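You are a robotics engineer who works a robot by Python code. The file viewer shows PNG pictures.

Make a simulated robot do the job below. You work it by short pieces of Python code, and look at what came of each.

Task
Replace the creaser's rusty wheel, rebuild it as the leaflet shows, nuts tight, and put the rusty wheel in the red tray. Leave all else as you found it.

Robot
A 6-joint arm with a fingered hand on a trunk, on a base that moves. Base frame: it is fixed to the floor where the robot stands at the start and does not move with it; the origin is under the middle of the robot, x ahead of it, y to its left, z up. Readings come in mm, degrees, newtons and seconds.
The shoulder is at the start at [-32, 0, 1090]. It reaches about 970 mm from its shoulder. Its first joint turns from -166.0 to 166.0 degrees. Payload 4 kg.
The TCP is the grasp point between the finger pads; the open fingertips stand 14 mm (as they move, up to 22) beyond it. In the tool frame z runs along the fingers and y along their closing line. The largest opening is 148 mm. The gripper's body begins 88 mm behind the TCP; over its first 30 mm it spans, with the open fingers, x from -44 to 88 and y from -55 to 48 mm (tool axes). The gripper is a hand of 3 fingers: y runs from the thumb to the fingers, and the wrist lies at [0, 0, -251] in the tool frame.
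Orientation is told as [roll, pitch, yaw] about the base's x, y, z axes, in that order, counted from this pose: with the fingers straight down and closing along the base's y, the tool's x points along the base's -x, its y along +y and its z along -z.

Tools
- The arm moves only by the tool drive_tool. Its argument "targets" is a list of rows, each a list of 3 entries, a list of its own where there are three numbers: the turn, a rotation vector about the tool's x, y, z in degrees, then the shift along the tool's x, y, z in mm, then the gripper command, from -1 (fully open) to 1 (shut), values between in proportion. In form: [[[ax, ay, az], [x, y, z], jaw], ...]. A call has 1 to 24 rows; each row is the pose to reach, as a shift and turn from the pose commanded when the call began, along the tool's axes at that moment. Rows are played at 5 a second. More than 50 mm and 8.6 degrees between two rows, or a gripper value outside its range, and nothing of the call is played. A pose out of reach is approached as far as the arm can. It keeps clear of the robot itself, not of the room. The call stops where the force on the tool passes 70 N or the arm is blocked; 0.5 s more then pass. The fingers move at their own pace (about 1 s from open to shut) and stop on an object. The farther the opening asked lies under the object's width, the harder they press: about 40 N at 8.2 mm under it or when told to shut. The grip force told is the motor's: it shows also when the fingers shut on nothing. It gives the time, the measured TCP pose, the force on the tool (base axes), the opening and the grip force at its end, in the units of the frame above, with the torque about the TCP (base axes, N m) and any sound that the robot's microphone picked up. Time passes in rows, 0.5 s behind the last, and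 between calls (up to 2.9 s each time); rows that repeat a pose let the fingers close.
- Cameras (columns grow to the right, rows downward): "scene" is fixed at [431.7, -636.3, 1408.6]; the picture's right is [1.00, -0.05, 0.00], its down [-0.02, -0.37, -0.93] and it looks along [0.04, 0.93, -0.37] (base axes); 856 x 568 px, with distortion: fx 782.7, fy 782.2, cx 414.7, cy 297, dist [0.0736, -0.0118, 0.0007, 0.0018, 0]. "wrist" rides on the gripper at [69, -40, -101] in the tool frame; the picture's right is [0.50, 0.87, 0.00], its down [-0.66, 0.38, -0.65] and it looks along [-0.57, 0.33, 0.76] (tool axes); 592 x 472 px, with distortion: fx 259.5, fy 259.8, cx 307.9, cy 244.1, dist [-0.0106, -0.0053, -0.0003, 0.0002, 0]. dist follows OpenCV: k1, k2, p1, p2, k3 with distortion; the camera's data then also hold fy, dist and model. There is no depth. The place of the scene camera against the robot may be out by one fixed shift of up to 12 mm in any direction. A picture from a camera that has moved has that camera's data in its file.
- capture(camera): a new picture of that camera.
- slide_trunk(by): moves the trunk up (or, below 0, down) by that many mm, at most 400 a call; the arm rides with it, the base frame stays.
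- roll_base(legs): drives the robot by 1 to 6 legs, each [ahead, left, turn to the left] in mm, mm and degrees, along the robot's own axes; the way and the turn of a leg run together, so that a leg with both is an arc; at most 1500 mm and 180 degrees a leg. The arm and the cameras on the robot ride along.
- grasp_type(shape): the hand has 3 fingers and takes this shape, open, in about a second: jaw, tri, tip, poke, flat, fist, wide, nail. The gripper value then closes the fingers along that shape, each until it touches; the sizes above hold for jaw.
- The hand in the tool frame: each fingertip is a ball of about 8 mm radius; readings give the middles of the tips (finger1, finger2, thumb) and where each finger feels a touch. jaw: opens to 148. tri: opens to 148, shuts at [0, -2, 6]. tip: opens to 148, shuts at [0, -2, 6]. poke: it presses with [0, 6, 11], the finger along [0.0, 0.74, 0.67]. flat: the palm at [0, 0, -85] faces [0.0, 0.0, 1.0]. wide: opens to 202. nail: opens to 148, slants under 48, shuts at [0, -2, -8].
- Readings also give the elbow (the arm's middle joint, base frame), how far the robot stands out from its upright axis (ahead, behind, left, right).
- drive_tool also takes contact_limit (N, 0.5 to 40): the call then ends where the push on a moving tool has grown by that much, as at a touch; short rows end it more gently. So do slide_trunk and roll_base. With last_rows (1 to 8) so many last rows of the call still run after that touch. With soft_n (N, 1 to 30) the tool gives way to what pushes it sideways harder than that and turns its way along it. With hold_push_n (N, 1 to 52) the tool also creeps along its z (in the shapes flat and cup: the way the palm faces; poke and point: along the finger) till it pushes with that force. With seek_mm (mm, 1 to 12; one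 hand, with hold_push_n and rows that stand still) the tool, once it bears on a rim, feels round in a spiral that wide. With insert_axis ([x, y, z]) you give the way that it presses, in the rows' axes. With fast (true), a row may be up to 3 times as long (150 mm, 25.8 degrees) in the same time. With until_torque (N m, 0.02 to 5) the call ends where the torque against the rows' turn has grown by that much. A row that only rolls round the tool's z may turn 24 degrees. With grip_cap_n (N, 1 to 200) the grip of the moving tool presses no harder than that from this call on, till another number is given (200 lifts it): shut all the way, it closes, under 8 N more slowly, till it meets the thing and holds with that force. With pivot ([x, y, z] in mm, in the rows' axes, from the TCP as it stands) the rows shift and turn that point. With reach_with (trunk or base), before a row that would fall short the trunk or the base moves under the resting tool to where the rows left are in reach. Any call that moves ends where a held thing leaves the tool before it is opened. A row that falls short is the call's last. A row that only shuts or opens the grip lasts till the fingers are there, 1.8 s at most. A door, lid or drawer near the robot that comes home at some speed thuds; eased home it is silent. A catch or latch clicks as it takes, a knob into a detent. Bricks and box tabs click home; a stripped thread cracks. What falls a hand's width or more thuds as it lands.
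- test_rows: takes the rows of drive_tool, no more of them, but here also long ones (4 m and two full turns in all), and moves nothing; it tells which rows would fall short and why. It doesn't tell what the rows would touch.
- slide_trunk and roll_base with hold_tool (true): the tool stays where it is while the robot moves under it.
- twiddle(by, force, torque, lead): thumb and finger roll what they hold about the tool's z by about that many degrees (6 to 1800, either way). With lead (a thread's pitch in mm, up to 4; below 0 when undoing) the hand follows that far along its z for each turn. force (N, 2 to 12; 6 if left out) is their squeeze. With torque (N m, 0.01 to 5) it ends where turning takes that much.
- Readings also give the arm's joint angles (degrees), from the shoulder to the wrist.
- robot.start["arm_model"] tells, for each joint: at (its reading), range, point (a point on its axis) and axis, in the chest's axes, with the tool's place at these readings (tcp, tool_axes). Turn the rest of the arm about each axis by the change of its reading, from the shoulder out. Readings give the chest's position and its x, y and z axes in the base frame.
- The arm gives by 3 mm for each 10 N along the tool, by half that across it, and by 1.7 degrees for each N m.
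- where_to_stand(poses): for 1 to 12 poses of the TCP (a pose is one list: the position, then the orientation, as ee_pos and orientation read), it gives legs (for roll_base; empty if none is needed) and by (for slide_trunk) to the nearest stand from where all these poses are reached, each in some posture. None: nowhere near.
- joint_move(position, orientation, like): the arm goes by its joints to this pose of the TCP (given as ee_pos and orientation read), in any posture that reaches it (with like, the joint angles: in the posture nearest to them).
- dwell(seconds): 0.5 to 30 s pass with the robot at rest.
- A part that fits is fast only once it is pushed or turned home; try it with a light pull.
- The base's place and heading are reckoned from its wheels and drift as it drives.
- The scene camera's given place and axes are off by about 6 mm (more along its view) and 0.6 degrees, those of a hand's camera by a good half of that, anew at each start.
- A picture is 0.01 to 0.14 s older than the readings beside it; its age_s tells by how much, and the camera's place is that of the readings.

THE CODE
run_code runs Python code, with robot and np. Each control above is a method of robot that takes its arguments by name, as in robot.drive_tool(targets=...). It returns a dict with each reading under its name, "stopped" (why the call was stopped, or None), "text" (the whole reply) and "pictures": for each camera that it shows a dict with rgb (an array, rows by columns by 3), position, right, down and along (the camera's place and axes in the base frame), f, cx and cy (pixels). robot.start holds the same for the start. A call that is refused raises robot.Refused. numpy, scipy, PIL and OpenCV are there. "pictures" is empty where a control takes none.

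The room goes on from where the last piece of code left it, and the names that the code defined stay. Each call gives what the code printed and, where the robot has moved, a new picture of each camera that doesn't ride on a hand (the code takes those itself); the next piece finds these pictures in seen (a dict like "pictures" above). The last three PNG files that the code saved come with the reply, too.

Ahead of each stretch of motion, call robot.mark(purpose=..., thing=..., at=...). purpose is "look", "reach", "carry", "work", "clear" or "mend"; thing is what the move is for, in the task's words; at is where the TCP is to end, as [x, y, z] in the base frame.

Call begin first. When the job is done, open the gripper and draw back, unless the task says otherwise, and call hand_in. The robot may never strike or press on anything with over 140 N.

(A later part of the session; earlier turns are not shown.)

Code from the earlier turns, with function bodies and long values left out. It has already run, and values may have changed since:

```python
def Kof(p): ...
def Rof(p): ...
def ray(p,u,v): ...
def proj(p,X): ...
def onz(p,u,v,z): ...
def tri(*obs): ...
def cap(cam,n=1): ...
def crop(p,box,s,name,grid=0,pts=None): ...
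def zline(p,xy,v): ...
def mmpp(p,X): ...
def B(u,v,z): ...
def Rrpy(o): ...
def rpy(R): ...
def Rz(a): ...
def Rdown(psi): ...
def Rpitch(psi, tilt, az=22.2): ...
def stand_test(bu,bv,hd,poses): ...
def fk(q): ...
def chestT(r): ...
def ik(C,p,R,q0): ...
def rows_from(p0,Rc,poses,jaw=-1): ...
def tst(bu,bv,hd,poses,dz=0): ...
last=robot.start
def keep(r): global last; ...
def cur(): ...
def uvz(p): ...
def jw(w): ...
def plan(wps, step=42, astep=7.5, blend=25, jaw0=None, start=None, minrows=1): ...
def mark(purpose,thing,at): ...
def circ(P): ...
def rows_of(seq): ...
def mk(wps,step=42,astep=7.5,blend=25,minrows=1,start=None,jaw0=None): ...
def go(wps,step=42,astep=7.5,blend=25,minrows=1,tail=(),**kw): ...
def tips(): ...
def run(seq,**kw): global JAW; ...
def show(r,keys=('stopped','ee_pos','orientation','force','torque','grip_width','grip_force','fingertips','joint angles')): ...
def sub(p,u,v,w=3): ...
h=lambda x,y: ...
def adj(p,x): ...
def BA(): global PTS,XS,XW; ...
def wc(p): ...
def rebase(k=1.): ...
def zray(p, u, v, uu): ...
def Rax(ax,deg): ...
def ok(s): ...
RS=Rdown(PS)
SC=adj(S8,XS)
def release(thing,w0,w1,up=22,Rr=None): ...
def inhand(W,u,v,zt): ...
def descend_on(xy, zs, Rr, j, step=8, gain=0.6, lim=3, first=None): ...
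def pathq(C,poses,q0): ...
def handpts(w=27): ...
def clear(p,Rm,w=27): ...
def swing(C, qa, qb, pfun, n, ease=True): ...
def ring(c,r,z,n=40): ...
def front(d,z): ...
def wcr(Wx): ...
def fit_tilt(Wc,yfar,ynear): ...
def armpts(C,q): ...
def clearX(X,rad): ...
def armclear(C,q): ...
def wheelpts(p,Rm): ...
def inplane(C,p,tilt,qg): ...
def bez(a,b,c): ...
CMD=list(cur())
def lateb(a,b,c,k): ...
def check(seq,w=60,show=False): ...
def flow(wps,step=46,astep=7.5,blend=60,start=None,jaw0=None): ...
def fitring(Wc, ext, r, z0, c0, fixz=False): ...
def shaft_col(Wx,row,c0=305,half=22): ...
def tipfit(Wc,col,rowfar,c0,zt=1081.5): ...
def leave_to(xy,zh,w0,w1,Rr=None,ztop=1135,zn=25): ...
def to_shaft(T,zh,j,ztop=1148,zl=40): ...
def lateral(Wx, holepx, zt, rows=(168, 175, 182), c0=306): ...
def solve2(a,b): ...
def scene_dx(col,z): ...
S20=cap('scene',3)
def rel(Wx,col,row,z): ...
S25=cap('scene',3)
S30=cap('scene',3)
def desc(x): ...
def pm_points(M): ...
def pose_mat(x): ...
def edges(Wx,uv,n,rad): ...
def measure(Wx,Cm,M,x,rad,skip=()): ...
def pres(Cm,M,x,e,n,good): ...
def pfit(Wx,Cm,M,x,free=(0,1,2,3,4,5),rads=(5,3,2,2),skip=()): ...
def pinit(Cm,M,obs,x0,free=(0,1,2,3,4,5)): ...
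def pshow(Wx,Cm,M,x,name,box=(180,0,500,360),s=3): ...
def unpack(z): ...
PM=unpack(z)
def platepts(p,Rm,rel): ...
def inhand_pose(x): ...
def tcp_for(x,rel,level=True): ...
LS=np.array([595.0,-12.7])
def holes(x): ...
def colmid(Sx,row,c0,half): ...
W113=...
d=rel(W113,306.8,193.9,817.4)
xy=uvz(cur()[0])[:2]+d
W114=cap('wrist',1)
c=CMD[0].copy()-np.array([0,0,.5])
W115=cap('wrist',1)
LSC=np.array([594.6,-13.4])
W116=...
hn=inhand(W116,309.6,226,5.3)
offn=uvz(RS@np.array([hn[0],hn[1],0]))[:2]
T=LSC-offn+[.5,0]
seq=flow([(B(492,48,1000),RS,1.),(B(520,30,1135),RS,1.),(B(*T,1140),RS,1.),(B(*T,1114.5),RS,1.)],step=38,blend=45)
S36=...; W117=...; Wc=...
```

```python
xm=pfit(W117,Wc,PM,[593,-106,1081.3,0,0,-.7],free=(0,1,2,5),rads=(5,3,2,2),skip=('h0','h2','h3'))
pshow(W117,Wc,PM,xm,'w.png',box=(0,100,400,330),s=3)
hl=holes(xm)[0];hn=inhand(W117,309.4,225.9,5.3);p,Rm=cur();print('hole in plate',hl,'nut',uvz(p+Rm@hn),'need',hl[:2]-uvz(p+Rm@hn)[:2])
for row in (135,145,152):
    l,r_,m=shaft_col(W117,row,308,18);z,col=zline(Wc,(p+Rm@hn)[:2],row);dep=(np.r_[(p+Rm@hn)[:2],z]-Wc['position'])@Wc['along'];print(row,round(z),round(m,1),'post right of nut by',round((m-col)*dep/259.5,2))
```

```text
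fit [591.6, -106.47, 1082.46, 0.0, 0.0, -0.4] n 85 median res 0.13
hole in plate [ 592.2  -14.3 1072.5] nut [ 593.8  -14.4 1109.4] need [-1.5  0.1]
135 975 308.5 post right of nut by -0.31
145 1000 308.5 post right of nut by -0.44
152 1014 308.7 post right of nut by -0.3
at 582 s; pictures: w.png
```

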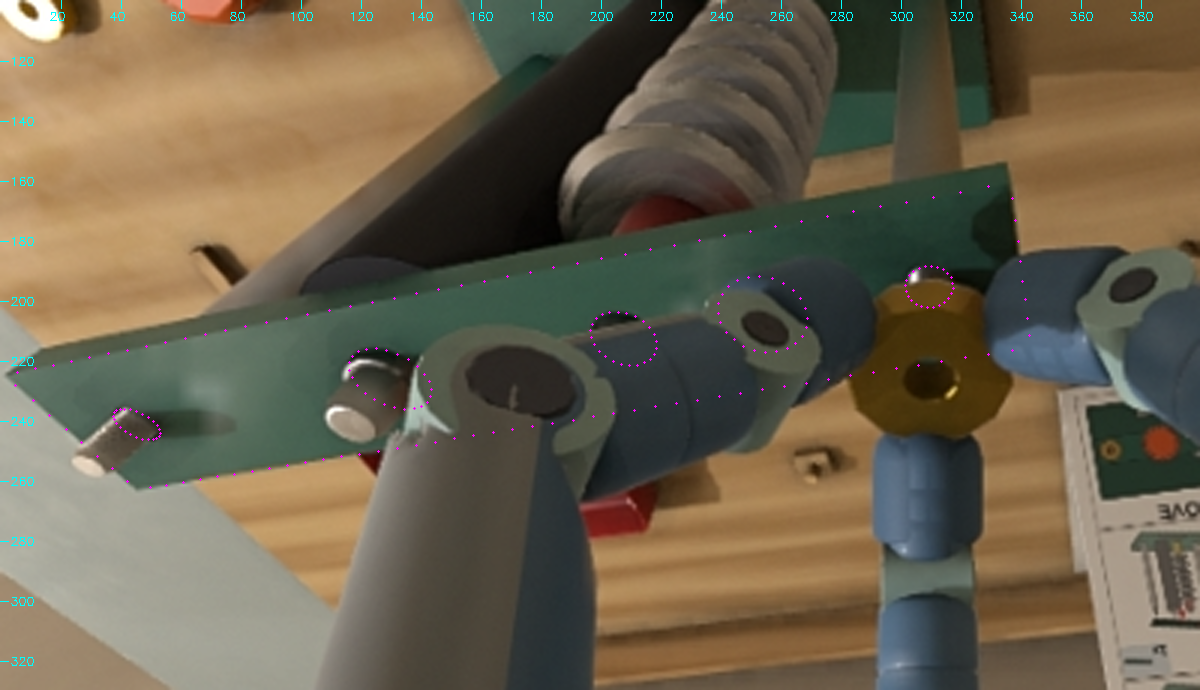

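```python
c=uvz(CMD[0])[:2]+[-1.2,-.1]
seq=[(B(*c,z),RS,1.) for z in (1113.5,1112,1110.7,1109.5,1108.3,1107,1105.7,1104.4,1103.1,1101.8,1100.6,1099.5)]
r=run(seq,contact_limit=2.5)
W118=cap('wrist',2);Wc=wcr(W118);crop(W118,(250,140,370,270),7,'w.png',grid=10)
xm=pfit(W118,Wc,PM,xm,free=(0,1,2,5),rads=(5,3,2,2),skip=('h0','h2','h3'));print('TCP - hole',uvz(cur()[0])-holes(xm)[0]-[0,0,10])
S37=cap('scene',4);crop(S37,(455,250,525,315),14,'s.png',grid=5)
```

```text
ee_pos: [554.4, 209.4, 1109.8] | orientation: [0.1, -0.2, -19.1] | force: [0.5, -0.7, 0.0] | torque: [0.0, 0.0, -0.01] | grip_width: 24.1 | grip_force: 9.8 | fingertips: [[17.6, 7.5, 4.7], [-15.9, 9.1, 4.8], [0.3, -18.9, 5.5]] | joint angles: [-28.4, 13.1, 0.0, 85.9, -4.5, 72.8, -41.4]
   > touch: [[12.8, 4.8, 5.1], [-11.8, 5.9, 4.8], [-0.1, -13.0, 4.6]]
   > stopped in row 8: the force on the tool changed by as much as was asked; the commanded pose now lies on the row's line, as far along as the tool got
   uvz [ 592.4  -15.6 1109.8] meas-cmd [-1.1 -0.8  0.3] [ 0.  -0.2  0.2] F uvz [ 0.2 -0.8  0. ]
fit [592.48, -106.15, 1083.23, 0.0, 0.0, -0.45] n 78 median res 0.11
TCP - hole [-0.8 -1.6 26.6]
at 584 s; pictures: scene, w.png, s.png
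```

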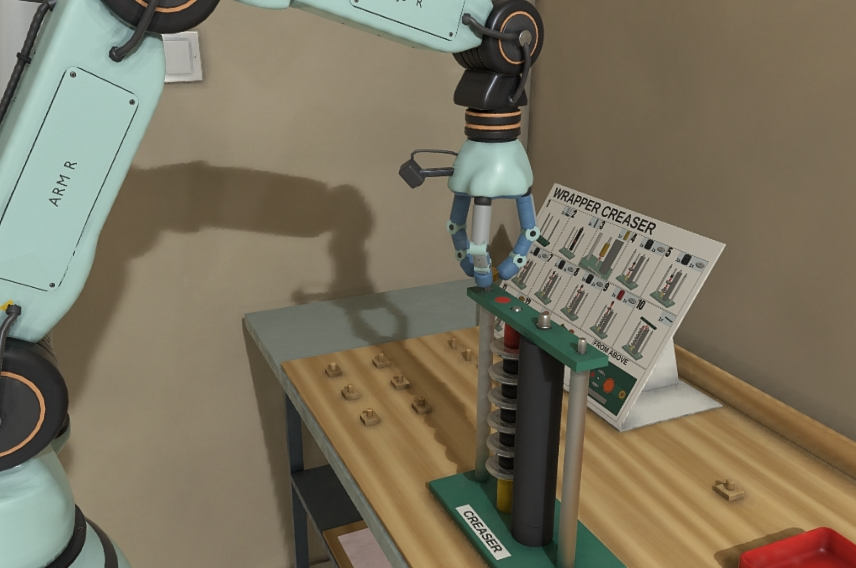

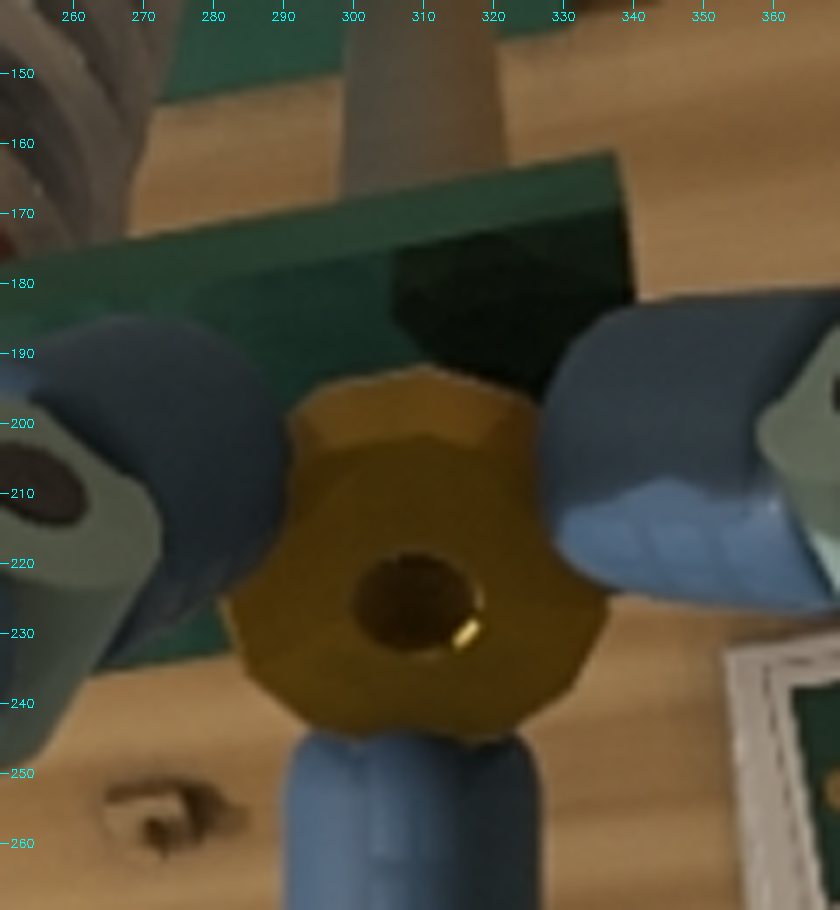

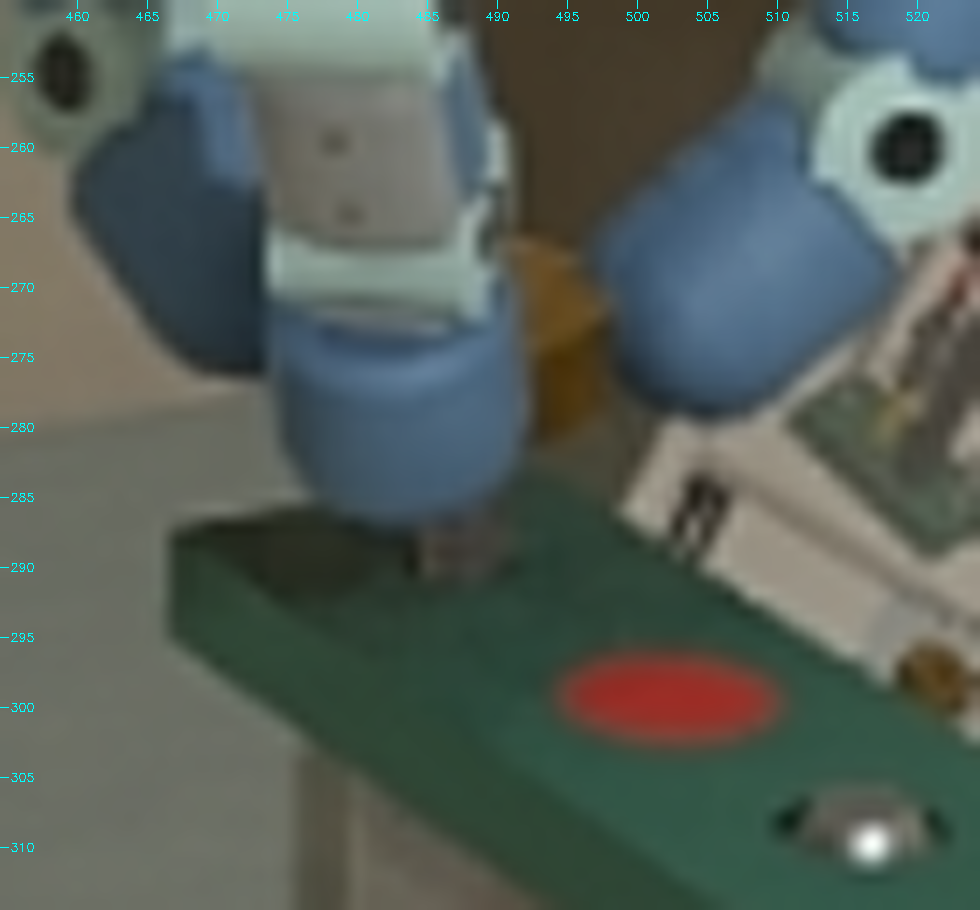

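```python
def axis_dx(Sx,uv,ztcp,show=None):
    # wrist collar's middle in the scene picture against a vertical line through uv, in mm across the view
    out=[];ws=[]
    for dz in (158,163,168,173):
        X=B(*uv,ztcp+dz);col,row=proj(SC,X);dep=(X-SC['position'])@SC['along']
        best=None
        g=Sx['rgb'][int(round(row))].astype(float)
        m,w=colmid(Sx,int(round(row)),col,28.3*782/dep);m,w=colmid(Sx,int(round(row)),m,w/2)
        out.append((m-col)*dep/782);ws.append(w*dep/782)
    return np.round(out,2).tolist(),np.round(ws,1).tolist()
SHs=np.array([594.4,-77.0])
def offuv(hx,hy): return uvz(RS@np.array([hx,hy,0]))[:2]
print('sp1',axis_dx(S20,SHs-offuv(.8,.5),998.4))
print('sp2',axis_dx(S25,SHs-offuv(.2,.7),1029.9))
print('red',axis_dx(S30,SHs-offuv(.7,.5),1063.2))
hn=inhand(W118,308.8,225.6,5.3);print(hn)
print('nut before',axis_dx(S36,LS-offuv(.6,1.1),1114.7))
print('nut now',axis_dx(S37,LS-offuv(hn[0],hn[1]),1109.3))
crop(S37,(440,90,550,200),8,'s.png',grid=10)
```

```text
sp1 ([-0.06, 1.09, -0.15, 0.08], [61.0, 60.0, 60.6, 56.6])
sp2 ([0.59, 1.61, -0.99, 0.3], [59.1, 59.1, 55.4, 58.2])
red ([-1.41, -0.96, -0.62, -1.09], [58.9, 57.3, 60.1, 59.4])
[ 1.  -0.5  5.3]
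nut before ([-0.81, -1.46, -0.72, -1.59], [59.9, 57.0, 60.0, 58.4])
nut now ([-1.97, -3.43, -2.68, 0.15], [54.7, 56.8, 59.3, 52.2])
at 584 s; pictures: s.png
```

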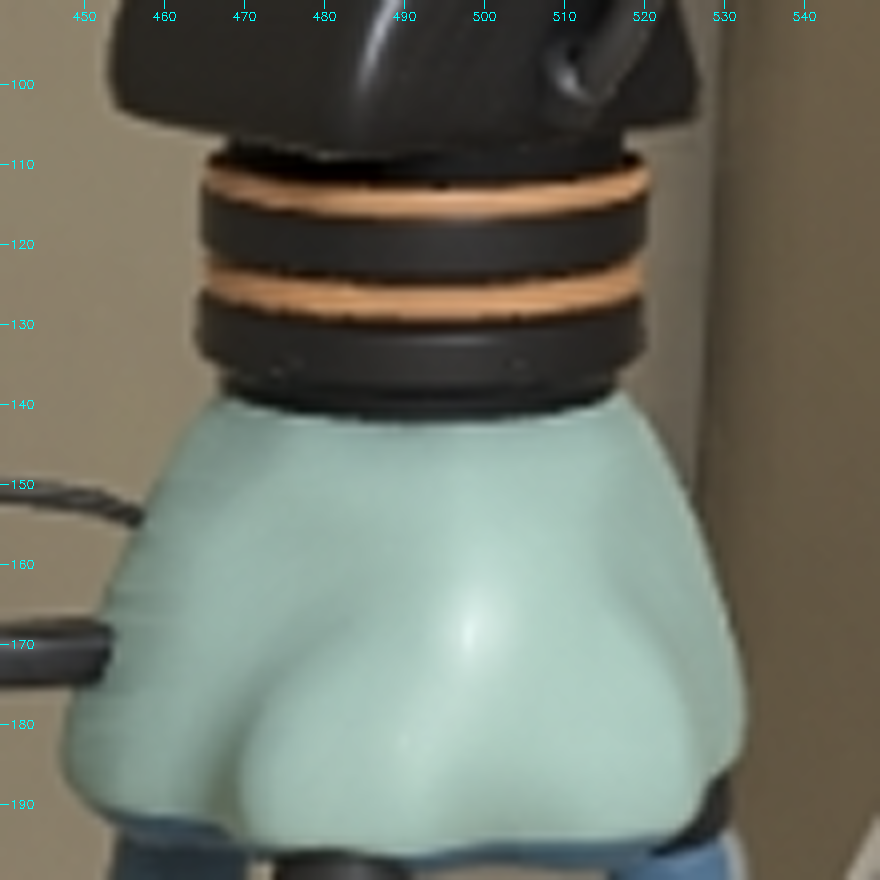

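```python
c=uvz(CMD[0])[:2]+[2.2,.4];z0=CMD[0][2]
r=run([(CMD[0]+[0,0,1.5],RS,1.),(B(*c,z0+1.5),RS,1.)])
S38=cap('scene',4);print('nut now',axis_dx(S38,LS-offuv(hn[0],hn[1]),cur()[0][2]))
W119=cap('wrist',2);Wc=wcr(W119)
xm=pfit(W119,Wc,PM,xm,free=(0,1,2,5),rads=(5,3,2,2),skip=('h0','h2','h3'));print('TCP - hole',uvz(cur()[0])-holes(xm)[0]-[0,0,10])
crop(W119,(250,140,370,270),7,'w.png',grid=10);crop(S38,(455,250,525,315),12,'s.png',grid=5)
```

```text
ee_pos: [556.1, 211.3, 1110.4] | orientation: [0.1, -0.2, -19.2] | force: [0.7, -0.4, -0.3] | torque: [0.03, 0.0, 0.01] | grip_width: 23.2 | grip_force: 10.2 | fingertips: [[16.5, 9.0, 5.1], [-17.6, 8.4, 6.5], [0.3, -18.9, 5.5]] | joint angles: [-28.4, 13.4, 0.0, 85.3, -4.5, 73.1, -41.3]
   > touch: [[12.6, 6.6, 5.8], [-12.1, 5.5, 6.1], [-0.2, -13.2, 5.4]]
   uvz [ 594.7  -14.5 1110.4] meas-cmd [-1.  -0.1 -0.6] [ 0.  -0.2  0.1] F uvz [ 0.5 -0.6 -0.3]
nut now ([-2.09, -1.74, -1.18, -1.3], [58.0, 58.1, 60.1, 58.0])
fit [592.38, -105.31, 1082.72, 0.0, 0.0, -0.5] n 77 median res 0.11
TCP - hole [ 1.5 -1.3 27.7]
at 585 s; pictures: scene, w.png, s.png
```

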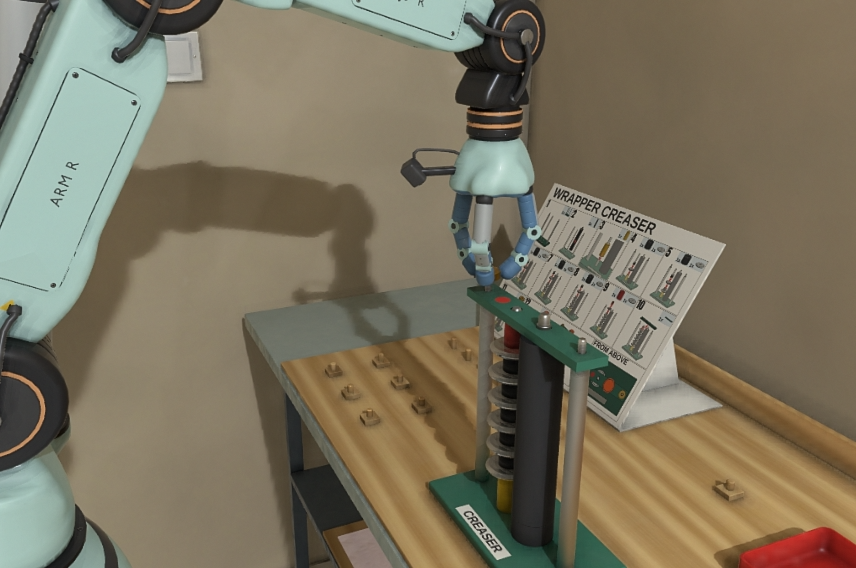

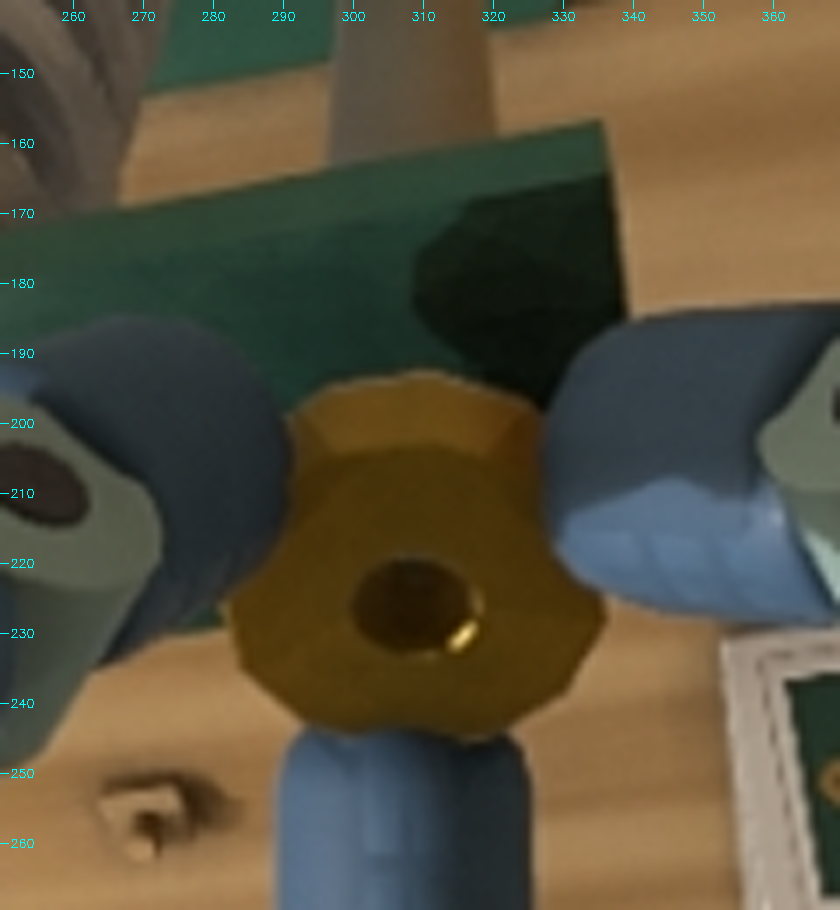

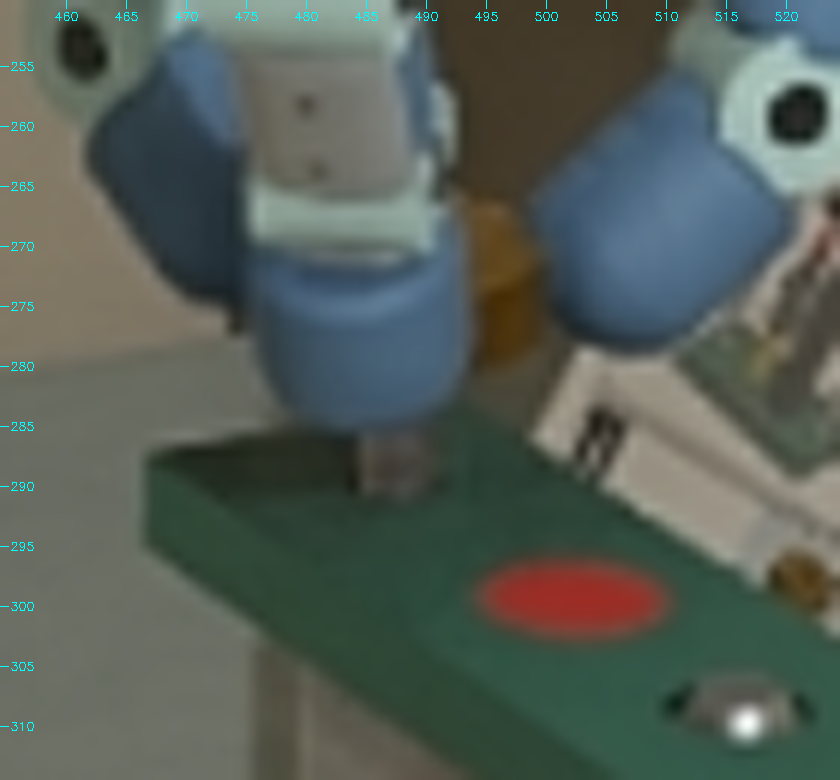

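```python
c=uvz(CMD[0])[:2]+[.5,0];z0=CMD[0][2]
seq=[(B(*c,z0-d),RS,1.) for z,d in zip(range(9),(.6,1.7,2.8,4,5.2,6.4,7.6,8.8,10))]
r=run(seq,contact_limit=3)
W120=cap('wrist',2);Wc=wcr(W120);crop(W120,(250,140,370,270),7,'w.png',grid=10)
xm=pfit(W120,Wc,PM,xm,free=(0,1,2,5),rads=(5,3,2,2),skip=('h0','h2','h3'));print('TCP - hole',uvz(cur()[0])-holes(xm)[0]-[0,0,10])
S39=cap('scene',4);crop(S39,(455,250,525,315),12,'s.png',grid=5)
```

```text
ee_pos: [556.8, 210.8, 1100.8] | orientation: [0.1, -0.2, -19.2] | force: [-1.0, -0.2, 0.2] | torque: [0.0, -0.01, -0.06] | grip_width: 23.2 | grip_force: 10.4 | fingertips: [[17.1, 9.4, 4.8], [-17.6, 8.4, 6.5], [0.3, -18.9, 5.5]] | joint angles: [-28.4, 13.8, 0.0, 86.3, -4.6, 71.7, -41.3]
   > touch: [[13.0, 6.4, 4.9], [-11.9, 4.7, 4.8], [-0.2, -12.6, 5.3]]
   uvz [ 595.2  -15.2 1100.8] meas-cmd [-1.1 -0.9 -0.2] [ 0.  -0.2  0.1] F uvz [-1.   0.2  0.2]
fit [592.12, -104.7, 1083.44, 0.0, 0.0, -0.5] n 72 median res 0.16
TCP - hole [ 2.3 -2.7 17.4]
at 587 s; pictures: scene, w.png, s.png
```

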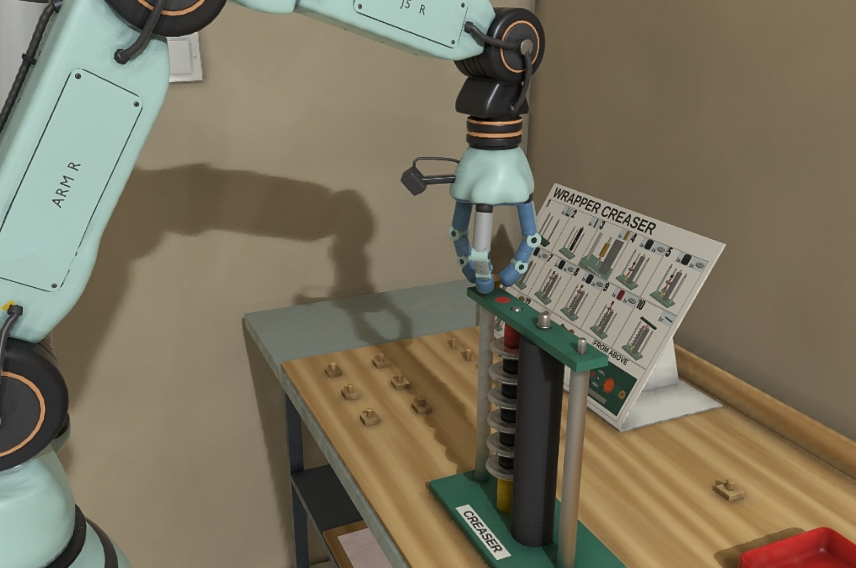

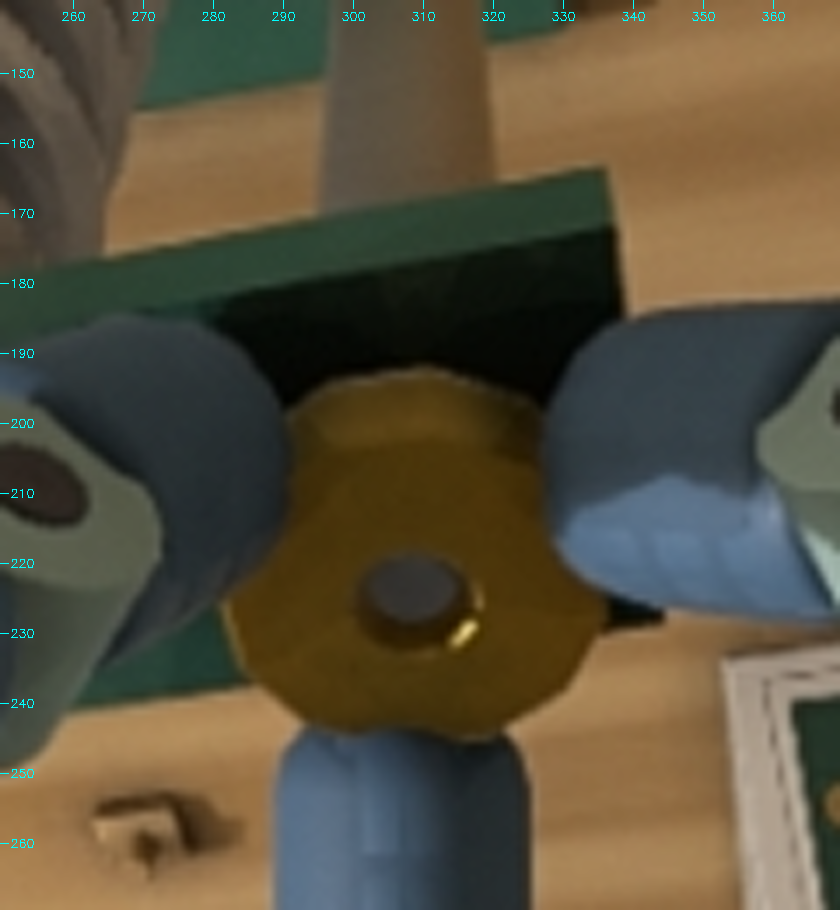

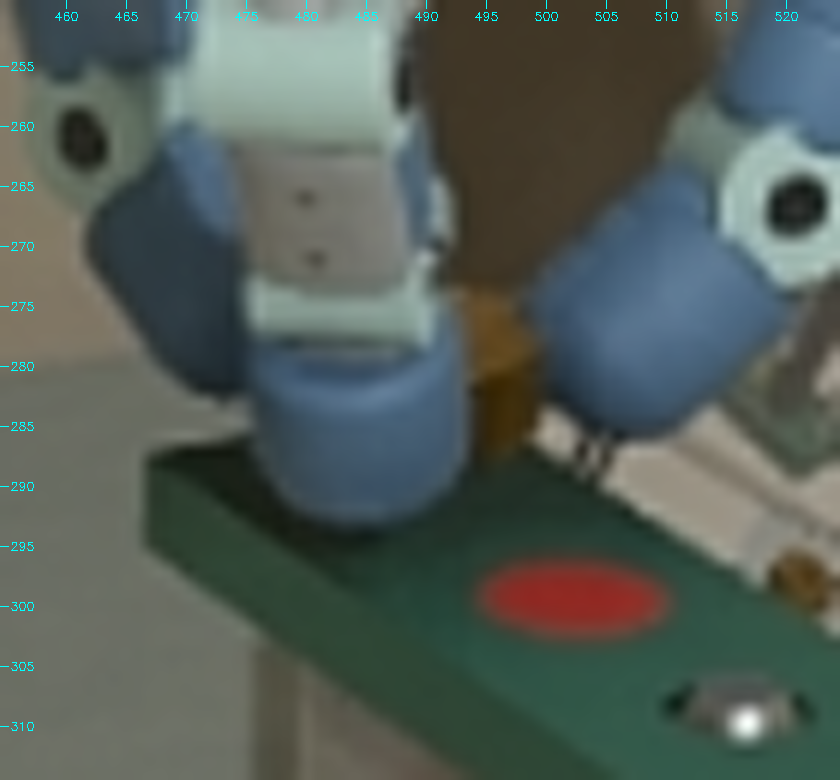

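```python
c=uvz(CMD[0])[:2]+[-.3,.3];z0=CMD[0][2]
mark('work','left nut',B(*c,1096))
seq=[(B(*c,z0-d),RS,1.) for d in (.6,1.2,1.8,2.4)]
r=run(seq,contact_limit=2)
W121=cap('wrist',2);crop(W121,(270,180,350,260),10,'w.png',grid=10)
print(last["joints allow a turn about the tool's z of"])
```

```text
ee_pos: [556.7, 210.8, 1100.7] | orientation: [0.1, -0.2, -19.2] | force: [0.5, 0.1, 0.8] | torque: [-0.01, -0.02, 0.04] | grip_width: 23.3 | grip_force: 10.2 | fingertips: [[16.1, 9.4, 5.2], [-17.6, 8.4, 6.5], [0.3, -18.9, 5.5]] | joint angles: [-28.4, 13.7, 0.0, 86.4, -4.6, 71.7, -41.2]
   > touch: [[12.2, 6.6, 5.8], [-11.4, 5.7, 5.2], [-0.3, -12.9, 5.8]]
   > stopped in row 3: the force on the tool changed by as much as was asked; the commanded pose now lies on the row's line, as far along as the tool got
   uvz [ 595.1  -15.2 1100.7] meas-cmd [-1. -1.  0.] [ 0.  -0.2  0.1] F uvz [ 0.5 -0.1  0.8]
[210.0, -130.0]
at 588 s; pictures: scene, w.png
```

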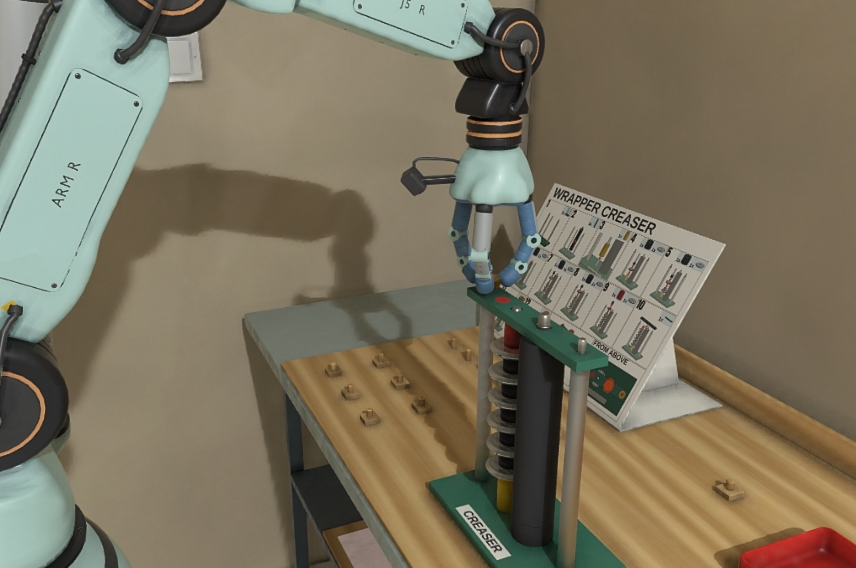

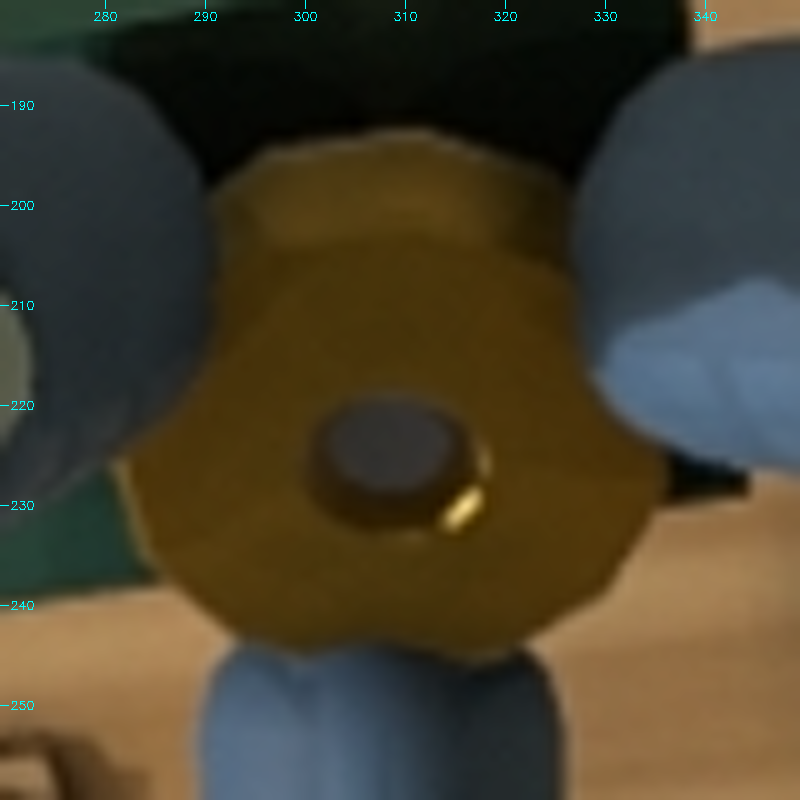

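```python
r=keep(robot.twiddle(by=1080,force=8,torque=.3,lead=1.25));print(uvz(cur()[0]),last['clock'])
W122=cap('wrist',2);crop(W122,(250,160,370,280),8,'w.png',grid=10)
S40=cap('scene',4);crop(S40,(455,250,525,315),12,'s.png',grid=5)
```

```text
ee_pos: [555.6, 210.8, 1094.5] | orientation: [-0.2, -0.6, 160.1] | force: [0.4, 0.5, 0.1] | torque: [-0.01, 0.01, 0.0] | grip_width: 32.7 | grip_force: 0.0 | fingertips: [[19.4, 10.6, 4.8], [-21.3, 12.4, 5.7], [0.7, -24.0, 5.6]] | joint angles: [-28.0, 14.1, 0.0, 86.6, -3.9, 71.4, 138.9]
   > mean force: [-0.2, 0.08, 0.28]
   > fingers rolled: 1080.0
   > strokes: 7
[ 594.1  -14.8 1094.5] 648.2
at 648 s; pictures: scene, w.png, s.png
```

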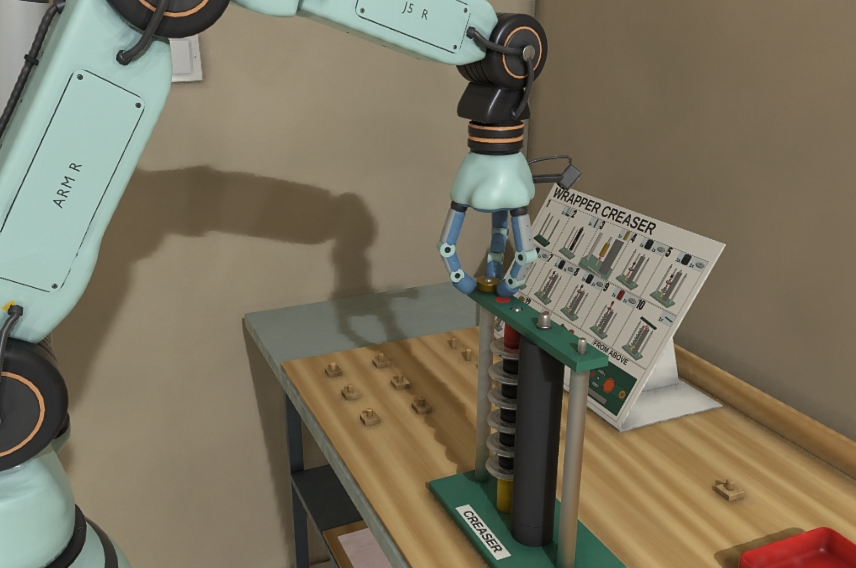

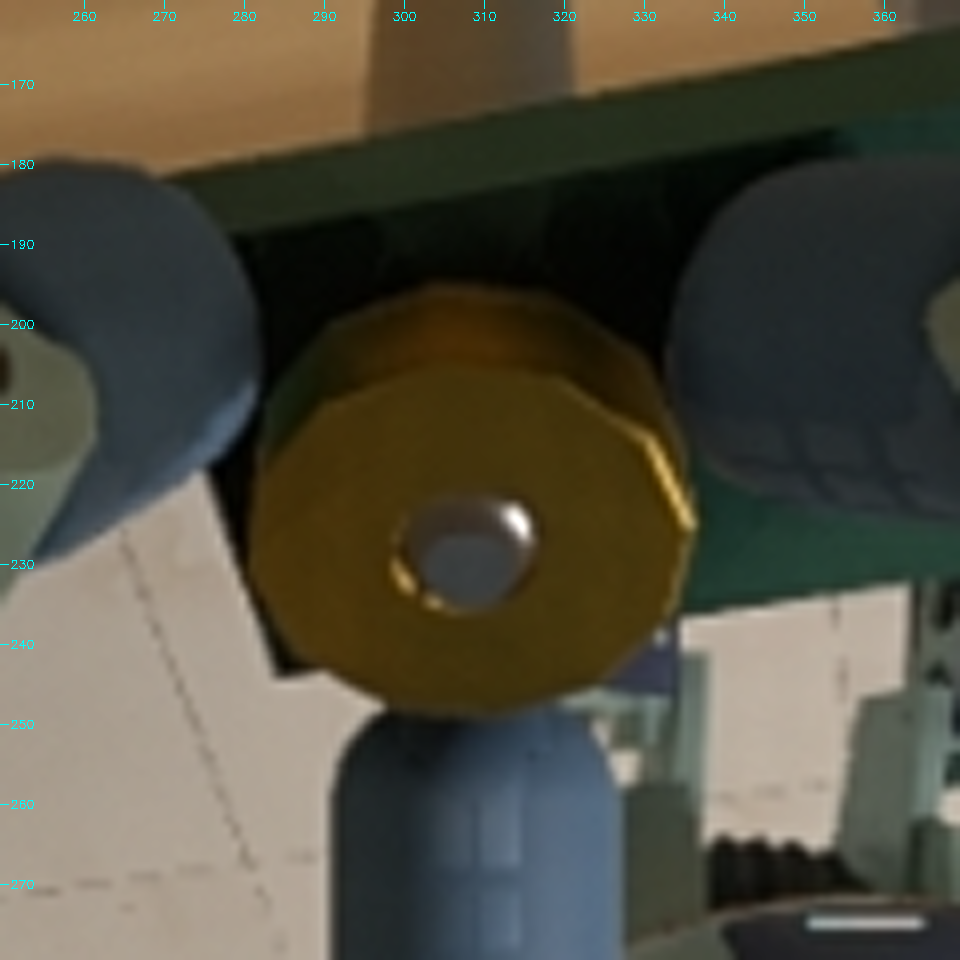

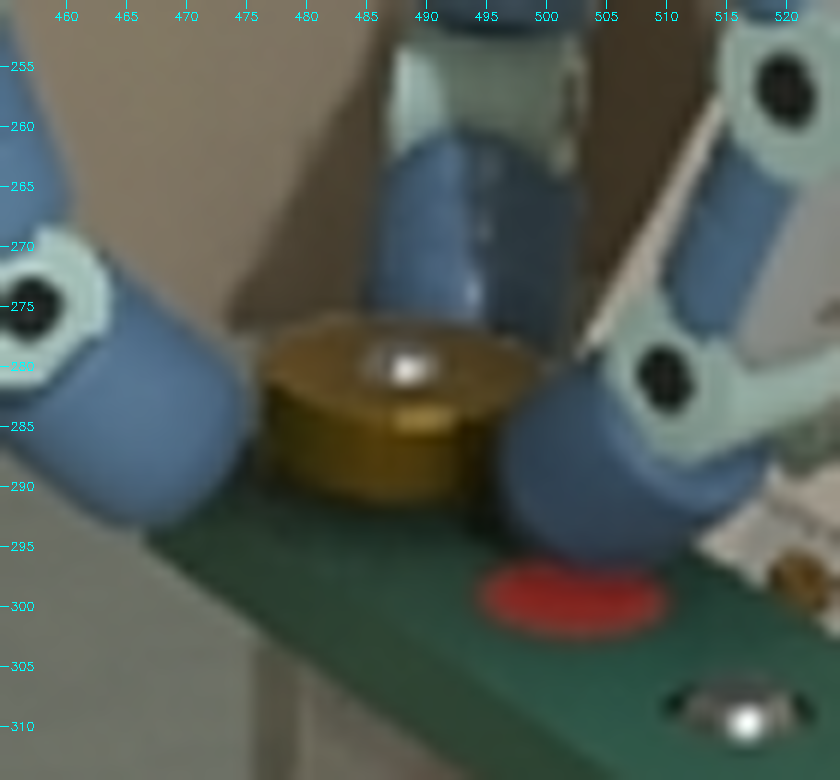

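```python
CMD=list(cur());JAW=jw(32)
def roll_rows(p0,psi0,deg,j,dz=0.,step=22.5):
    # deg>0: clockwise seen from above (tightening)
    n=int(np.ceil(abs(deg)/step));return [(p0+np.array([0,0,dz*k/n]),Rdown(psi0-deg*k/n),j) for k in range(1,n+1)]
psi=rpy(cur()[1])[2];p0=B(594.6,-14.6,1098.3)
seq=[(p0,Rdown(psi),jw(36))]+roll_rows(p0,psi,-297,jw(36))
print(ok(seq))
r=run(seq)
W123=cap('wrist',2);crop(W123,(250,160,370,280),8,'w.png',grid=10);print(last["joints allow a turn about the tool's z of"])
```

```text
TEST: would fall short: row 10, 11, 12, 13, 14, 15 (row 10: joint 6 at its end (1 is at the shoulder); short by 2.0 mm and 135.0 degrees; another posture of the arm reaches the last pose; with reach_with the robot looks for a place from which the rows are in reach)
fingertips at the last pose, as now bent (base frame): [[548.0, 190.0, 1095.0], [542.0, 231.0, 1094.0], [580.0, 214.0, 1094.0]]
False
ee_pos: [556.6, 211.1, 1100.3] | orientation: [0.1, -0.2, 97.0] | force: [-0.4, 0.0, 1.0] | torque: [0.01, 0.02, -0.04] | grip_width: 37.1 | grip_force: 0.1 | fingertips: [[22.9, 12.7, 5.3], [-21.9, 13.9, 6.3], [0.0, -25.9, 5.6]] | joint angles: [-28.3, 13.9, 0.0, 86.3, -4.4, 71.7, -157.6]
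   uvz [ 595.1  -14.9 1100.3] meas-cmd [ 0.5 -0.3  2. ] [ 0.2  0.1 -0.1] F uvz [-0.4  0.2  1. ]
[330.0, -10.0]
at 652 s; pictures: scene, w.png
```

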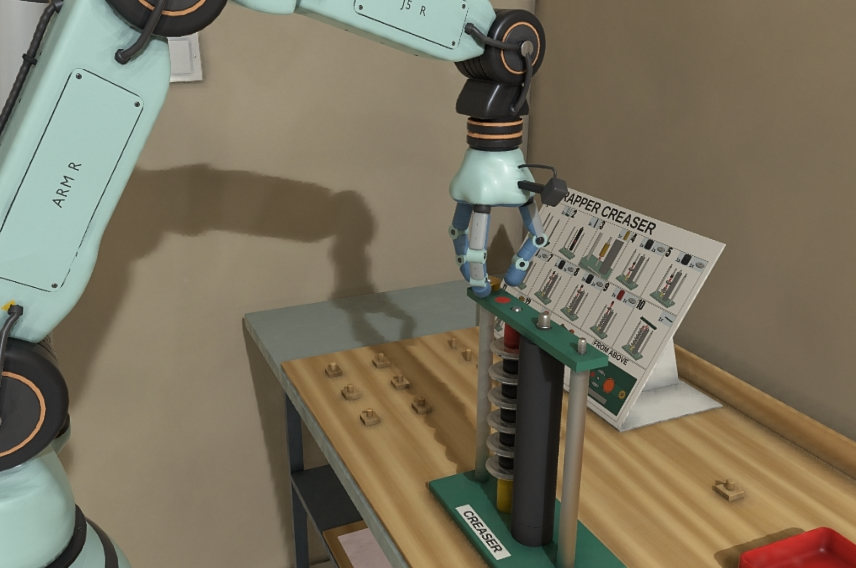

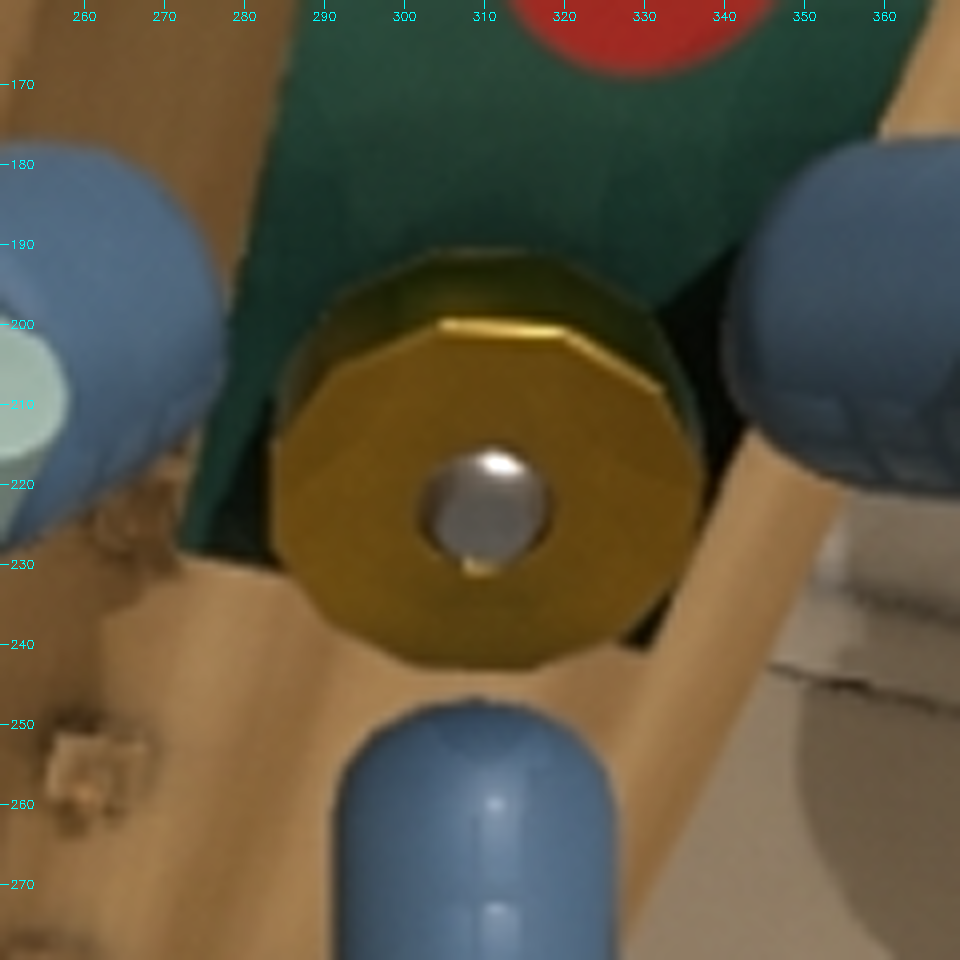

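```python
CMD[0][2]=1100.3
psi=rpy(CMD[1])[2];Rr=Rdown(psi)
p0=CMD[0]+Rr@np.array([.5,.866,0])*.5;p0[2]=1097.9
r=run([(p0,Rr,jw(33)),(p0,Rr,1.),(p0,Rr,1.)],grip_cap_n=14)
W124=cap('wrist',1);crop(W124,(250,160,370,280),6,'w0.png',grid=10)
if last['grip_force']>10 and last['grip_width']>20:
    seq=roll_rows(p0,psi,315,1.,dz=-1.1,step=15)
    r=run(seq,until_torque=.3)
    W125=cap('wrist',1);crop(W125,(250,160,370,280),6,'w.png',grid=10)
    S41=cap('scene',4);crop(S41,(455,250,525,315),12,'s.png',grid=5)
```

```text
ee_pos: [556.0, 210.7, 1097.8] | orientation: [0.0, -0.3, 96.8] | force: [0.3, 1.0, -0.3] | torque: [0.04, 0.03, 0.0] | grip_width: 22.1 | grip_force: 14.7 | fingertips: [[17.7, 8.5, 5.4], [-16.5, 8.7, 5.3], [0.4, -17.7, 5.6]] | joint angles: [-28.3, 13.9, 0.0, 86.6, -4.4, 71.3, -157.4]
   > mean force: [1.0, -0.47, 0.06]
   > touch: [[12.5, 7.9, 5.2], [-11.2, 5.5, 5.8], [-0.7, -13.0, 4.7]]
   uvz [ 594.4  -15.  1097.8] meas-cmd [ 0.3 -0.3 -0.1] [ 0.3  0.  -0.3] F uvz [ 0.7  0.8 -0.3]
ee_pos: [556.2, 211.7, 1095.4] | orientation: [-0.2, -0.1, 141.7] | force: [0.5, 2.6, 0.0] | torque: [0.05, 0.03, 0.03] | grip_width: 22.5 | grip_force: 14.3 | fingertips: [[16.7, 10.3, 5.2], [-16.9, 9.1, 6.5], [0.4, -18.3, 5.6]] | joint angles: [-28.1, 14.0, 0.0, 86.7, -4.3, 71.2, 157.5]
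   > touch: [[11.2, 8.1, 5.0], [-12.8, 6.3, 6.3], [-0.9, -13.2, 5.7]]
   uvz [ 595.   -14.1 1095.4] meas-cmd [ 0.8  0.6 -1.4] [ 0.2 -0.  -0.4] F uvz [1.4 2.2 0. ]
at 658 s; pictures: scene, w0.png, w.png, s.png
```

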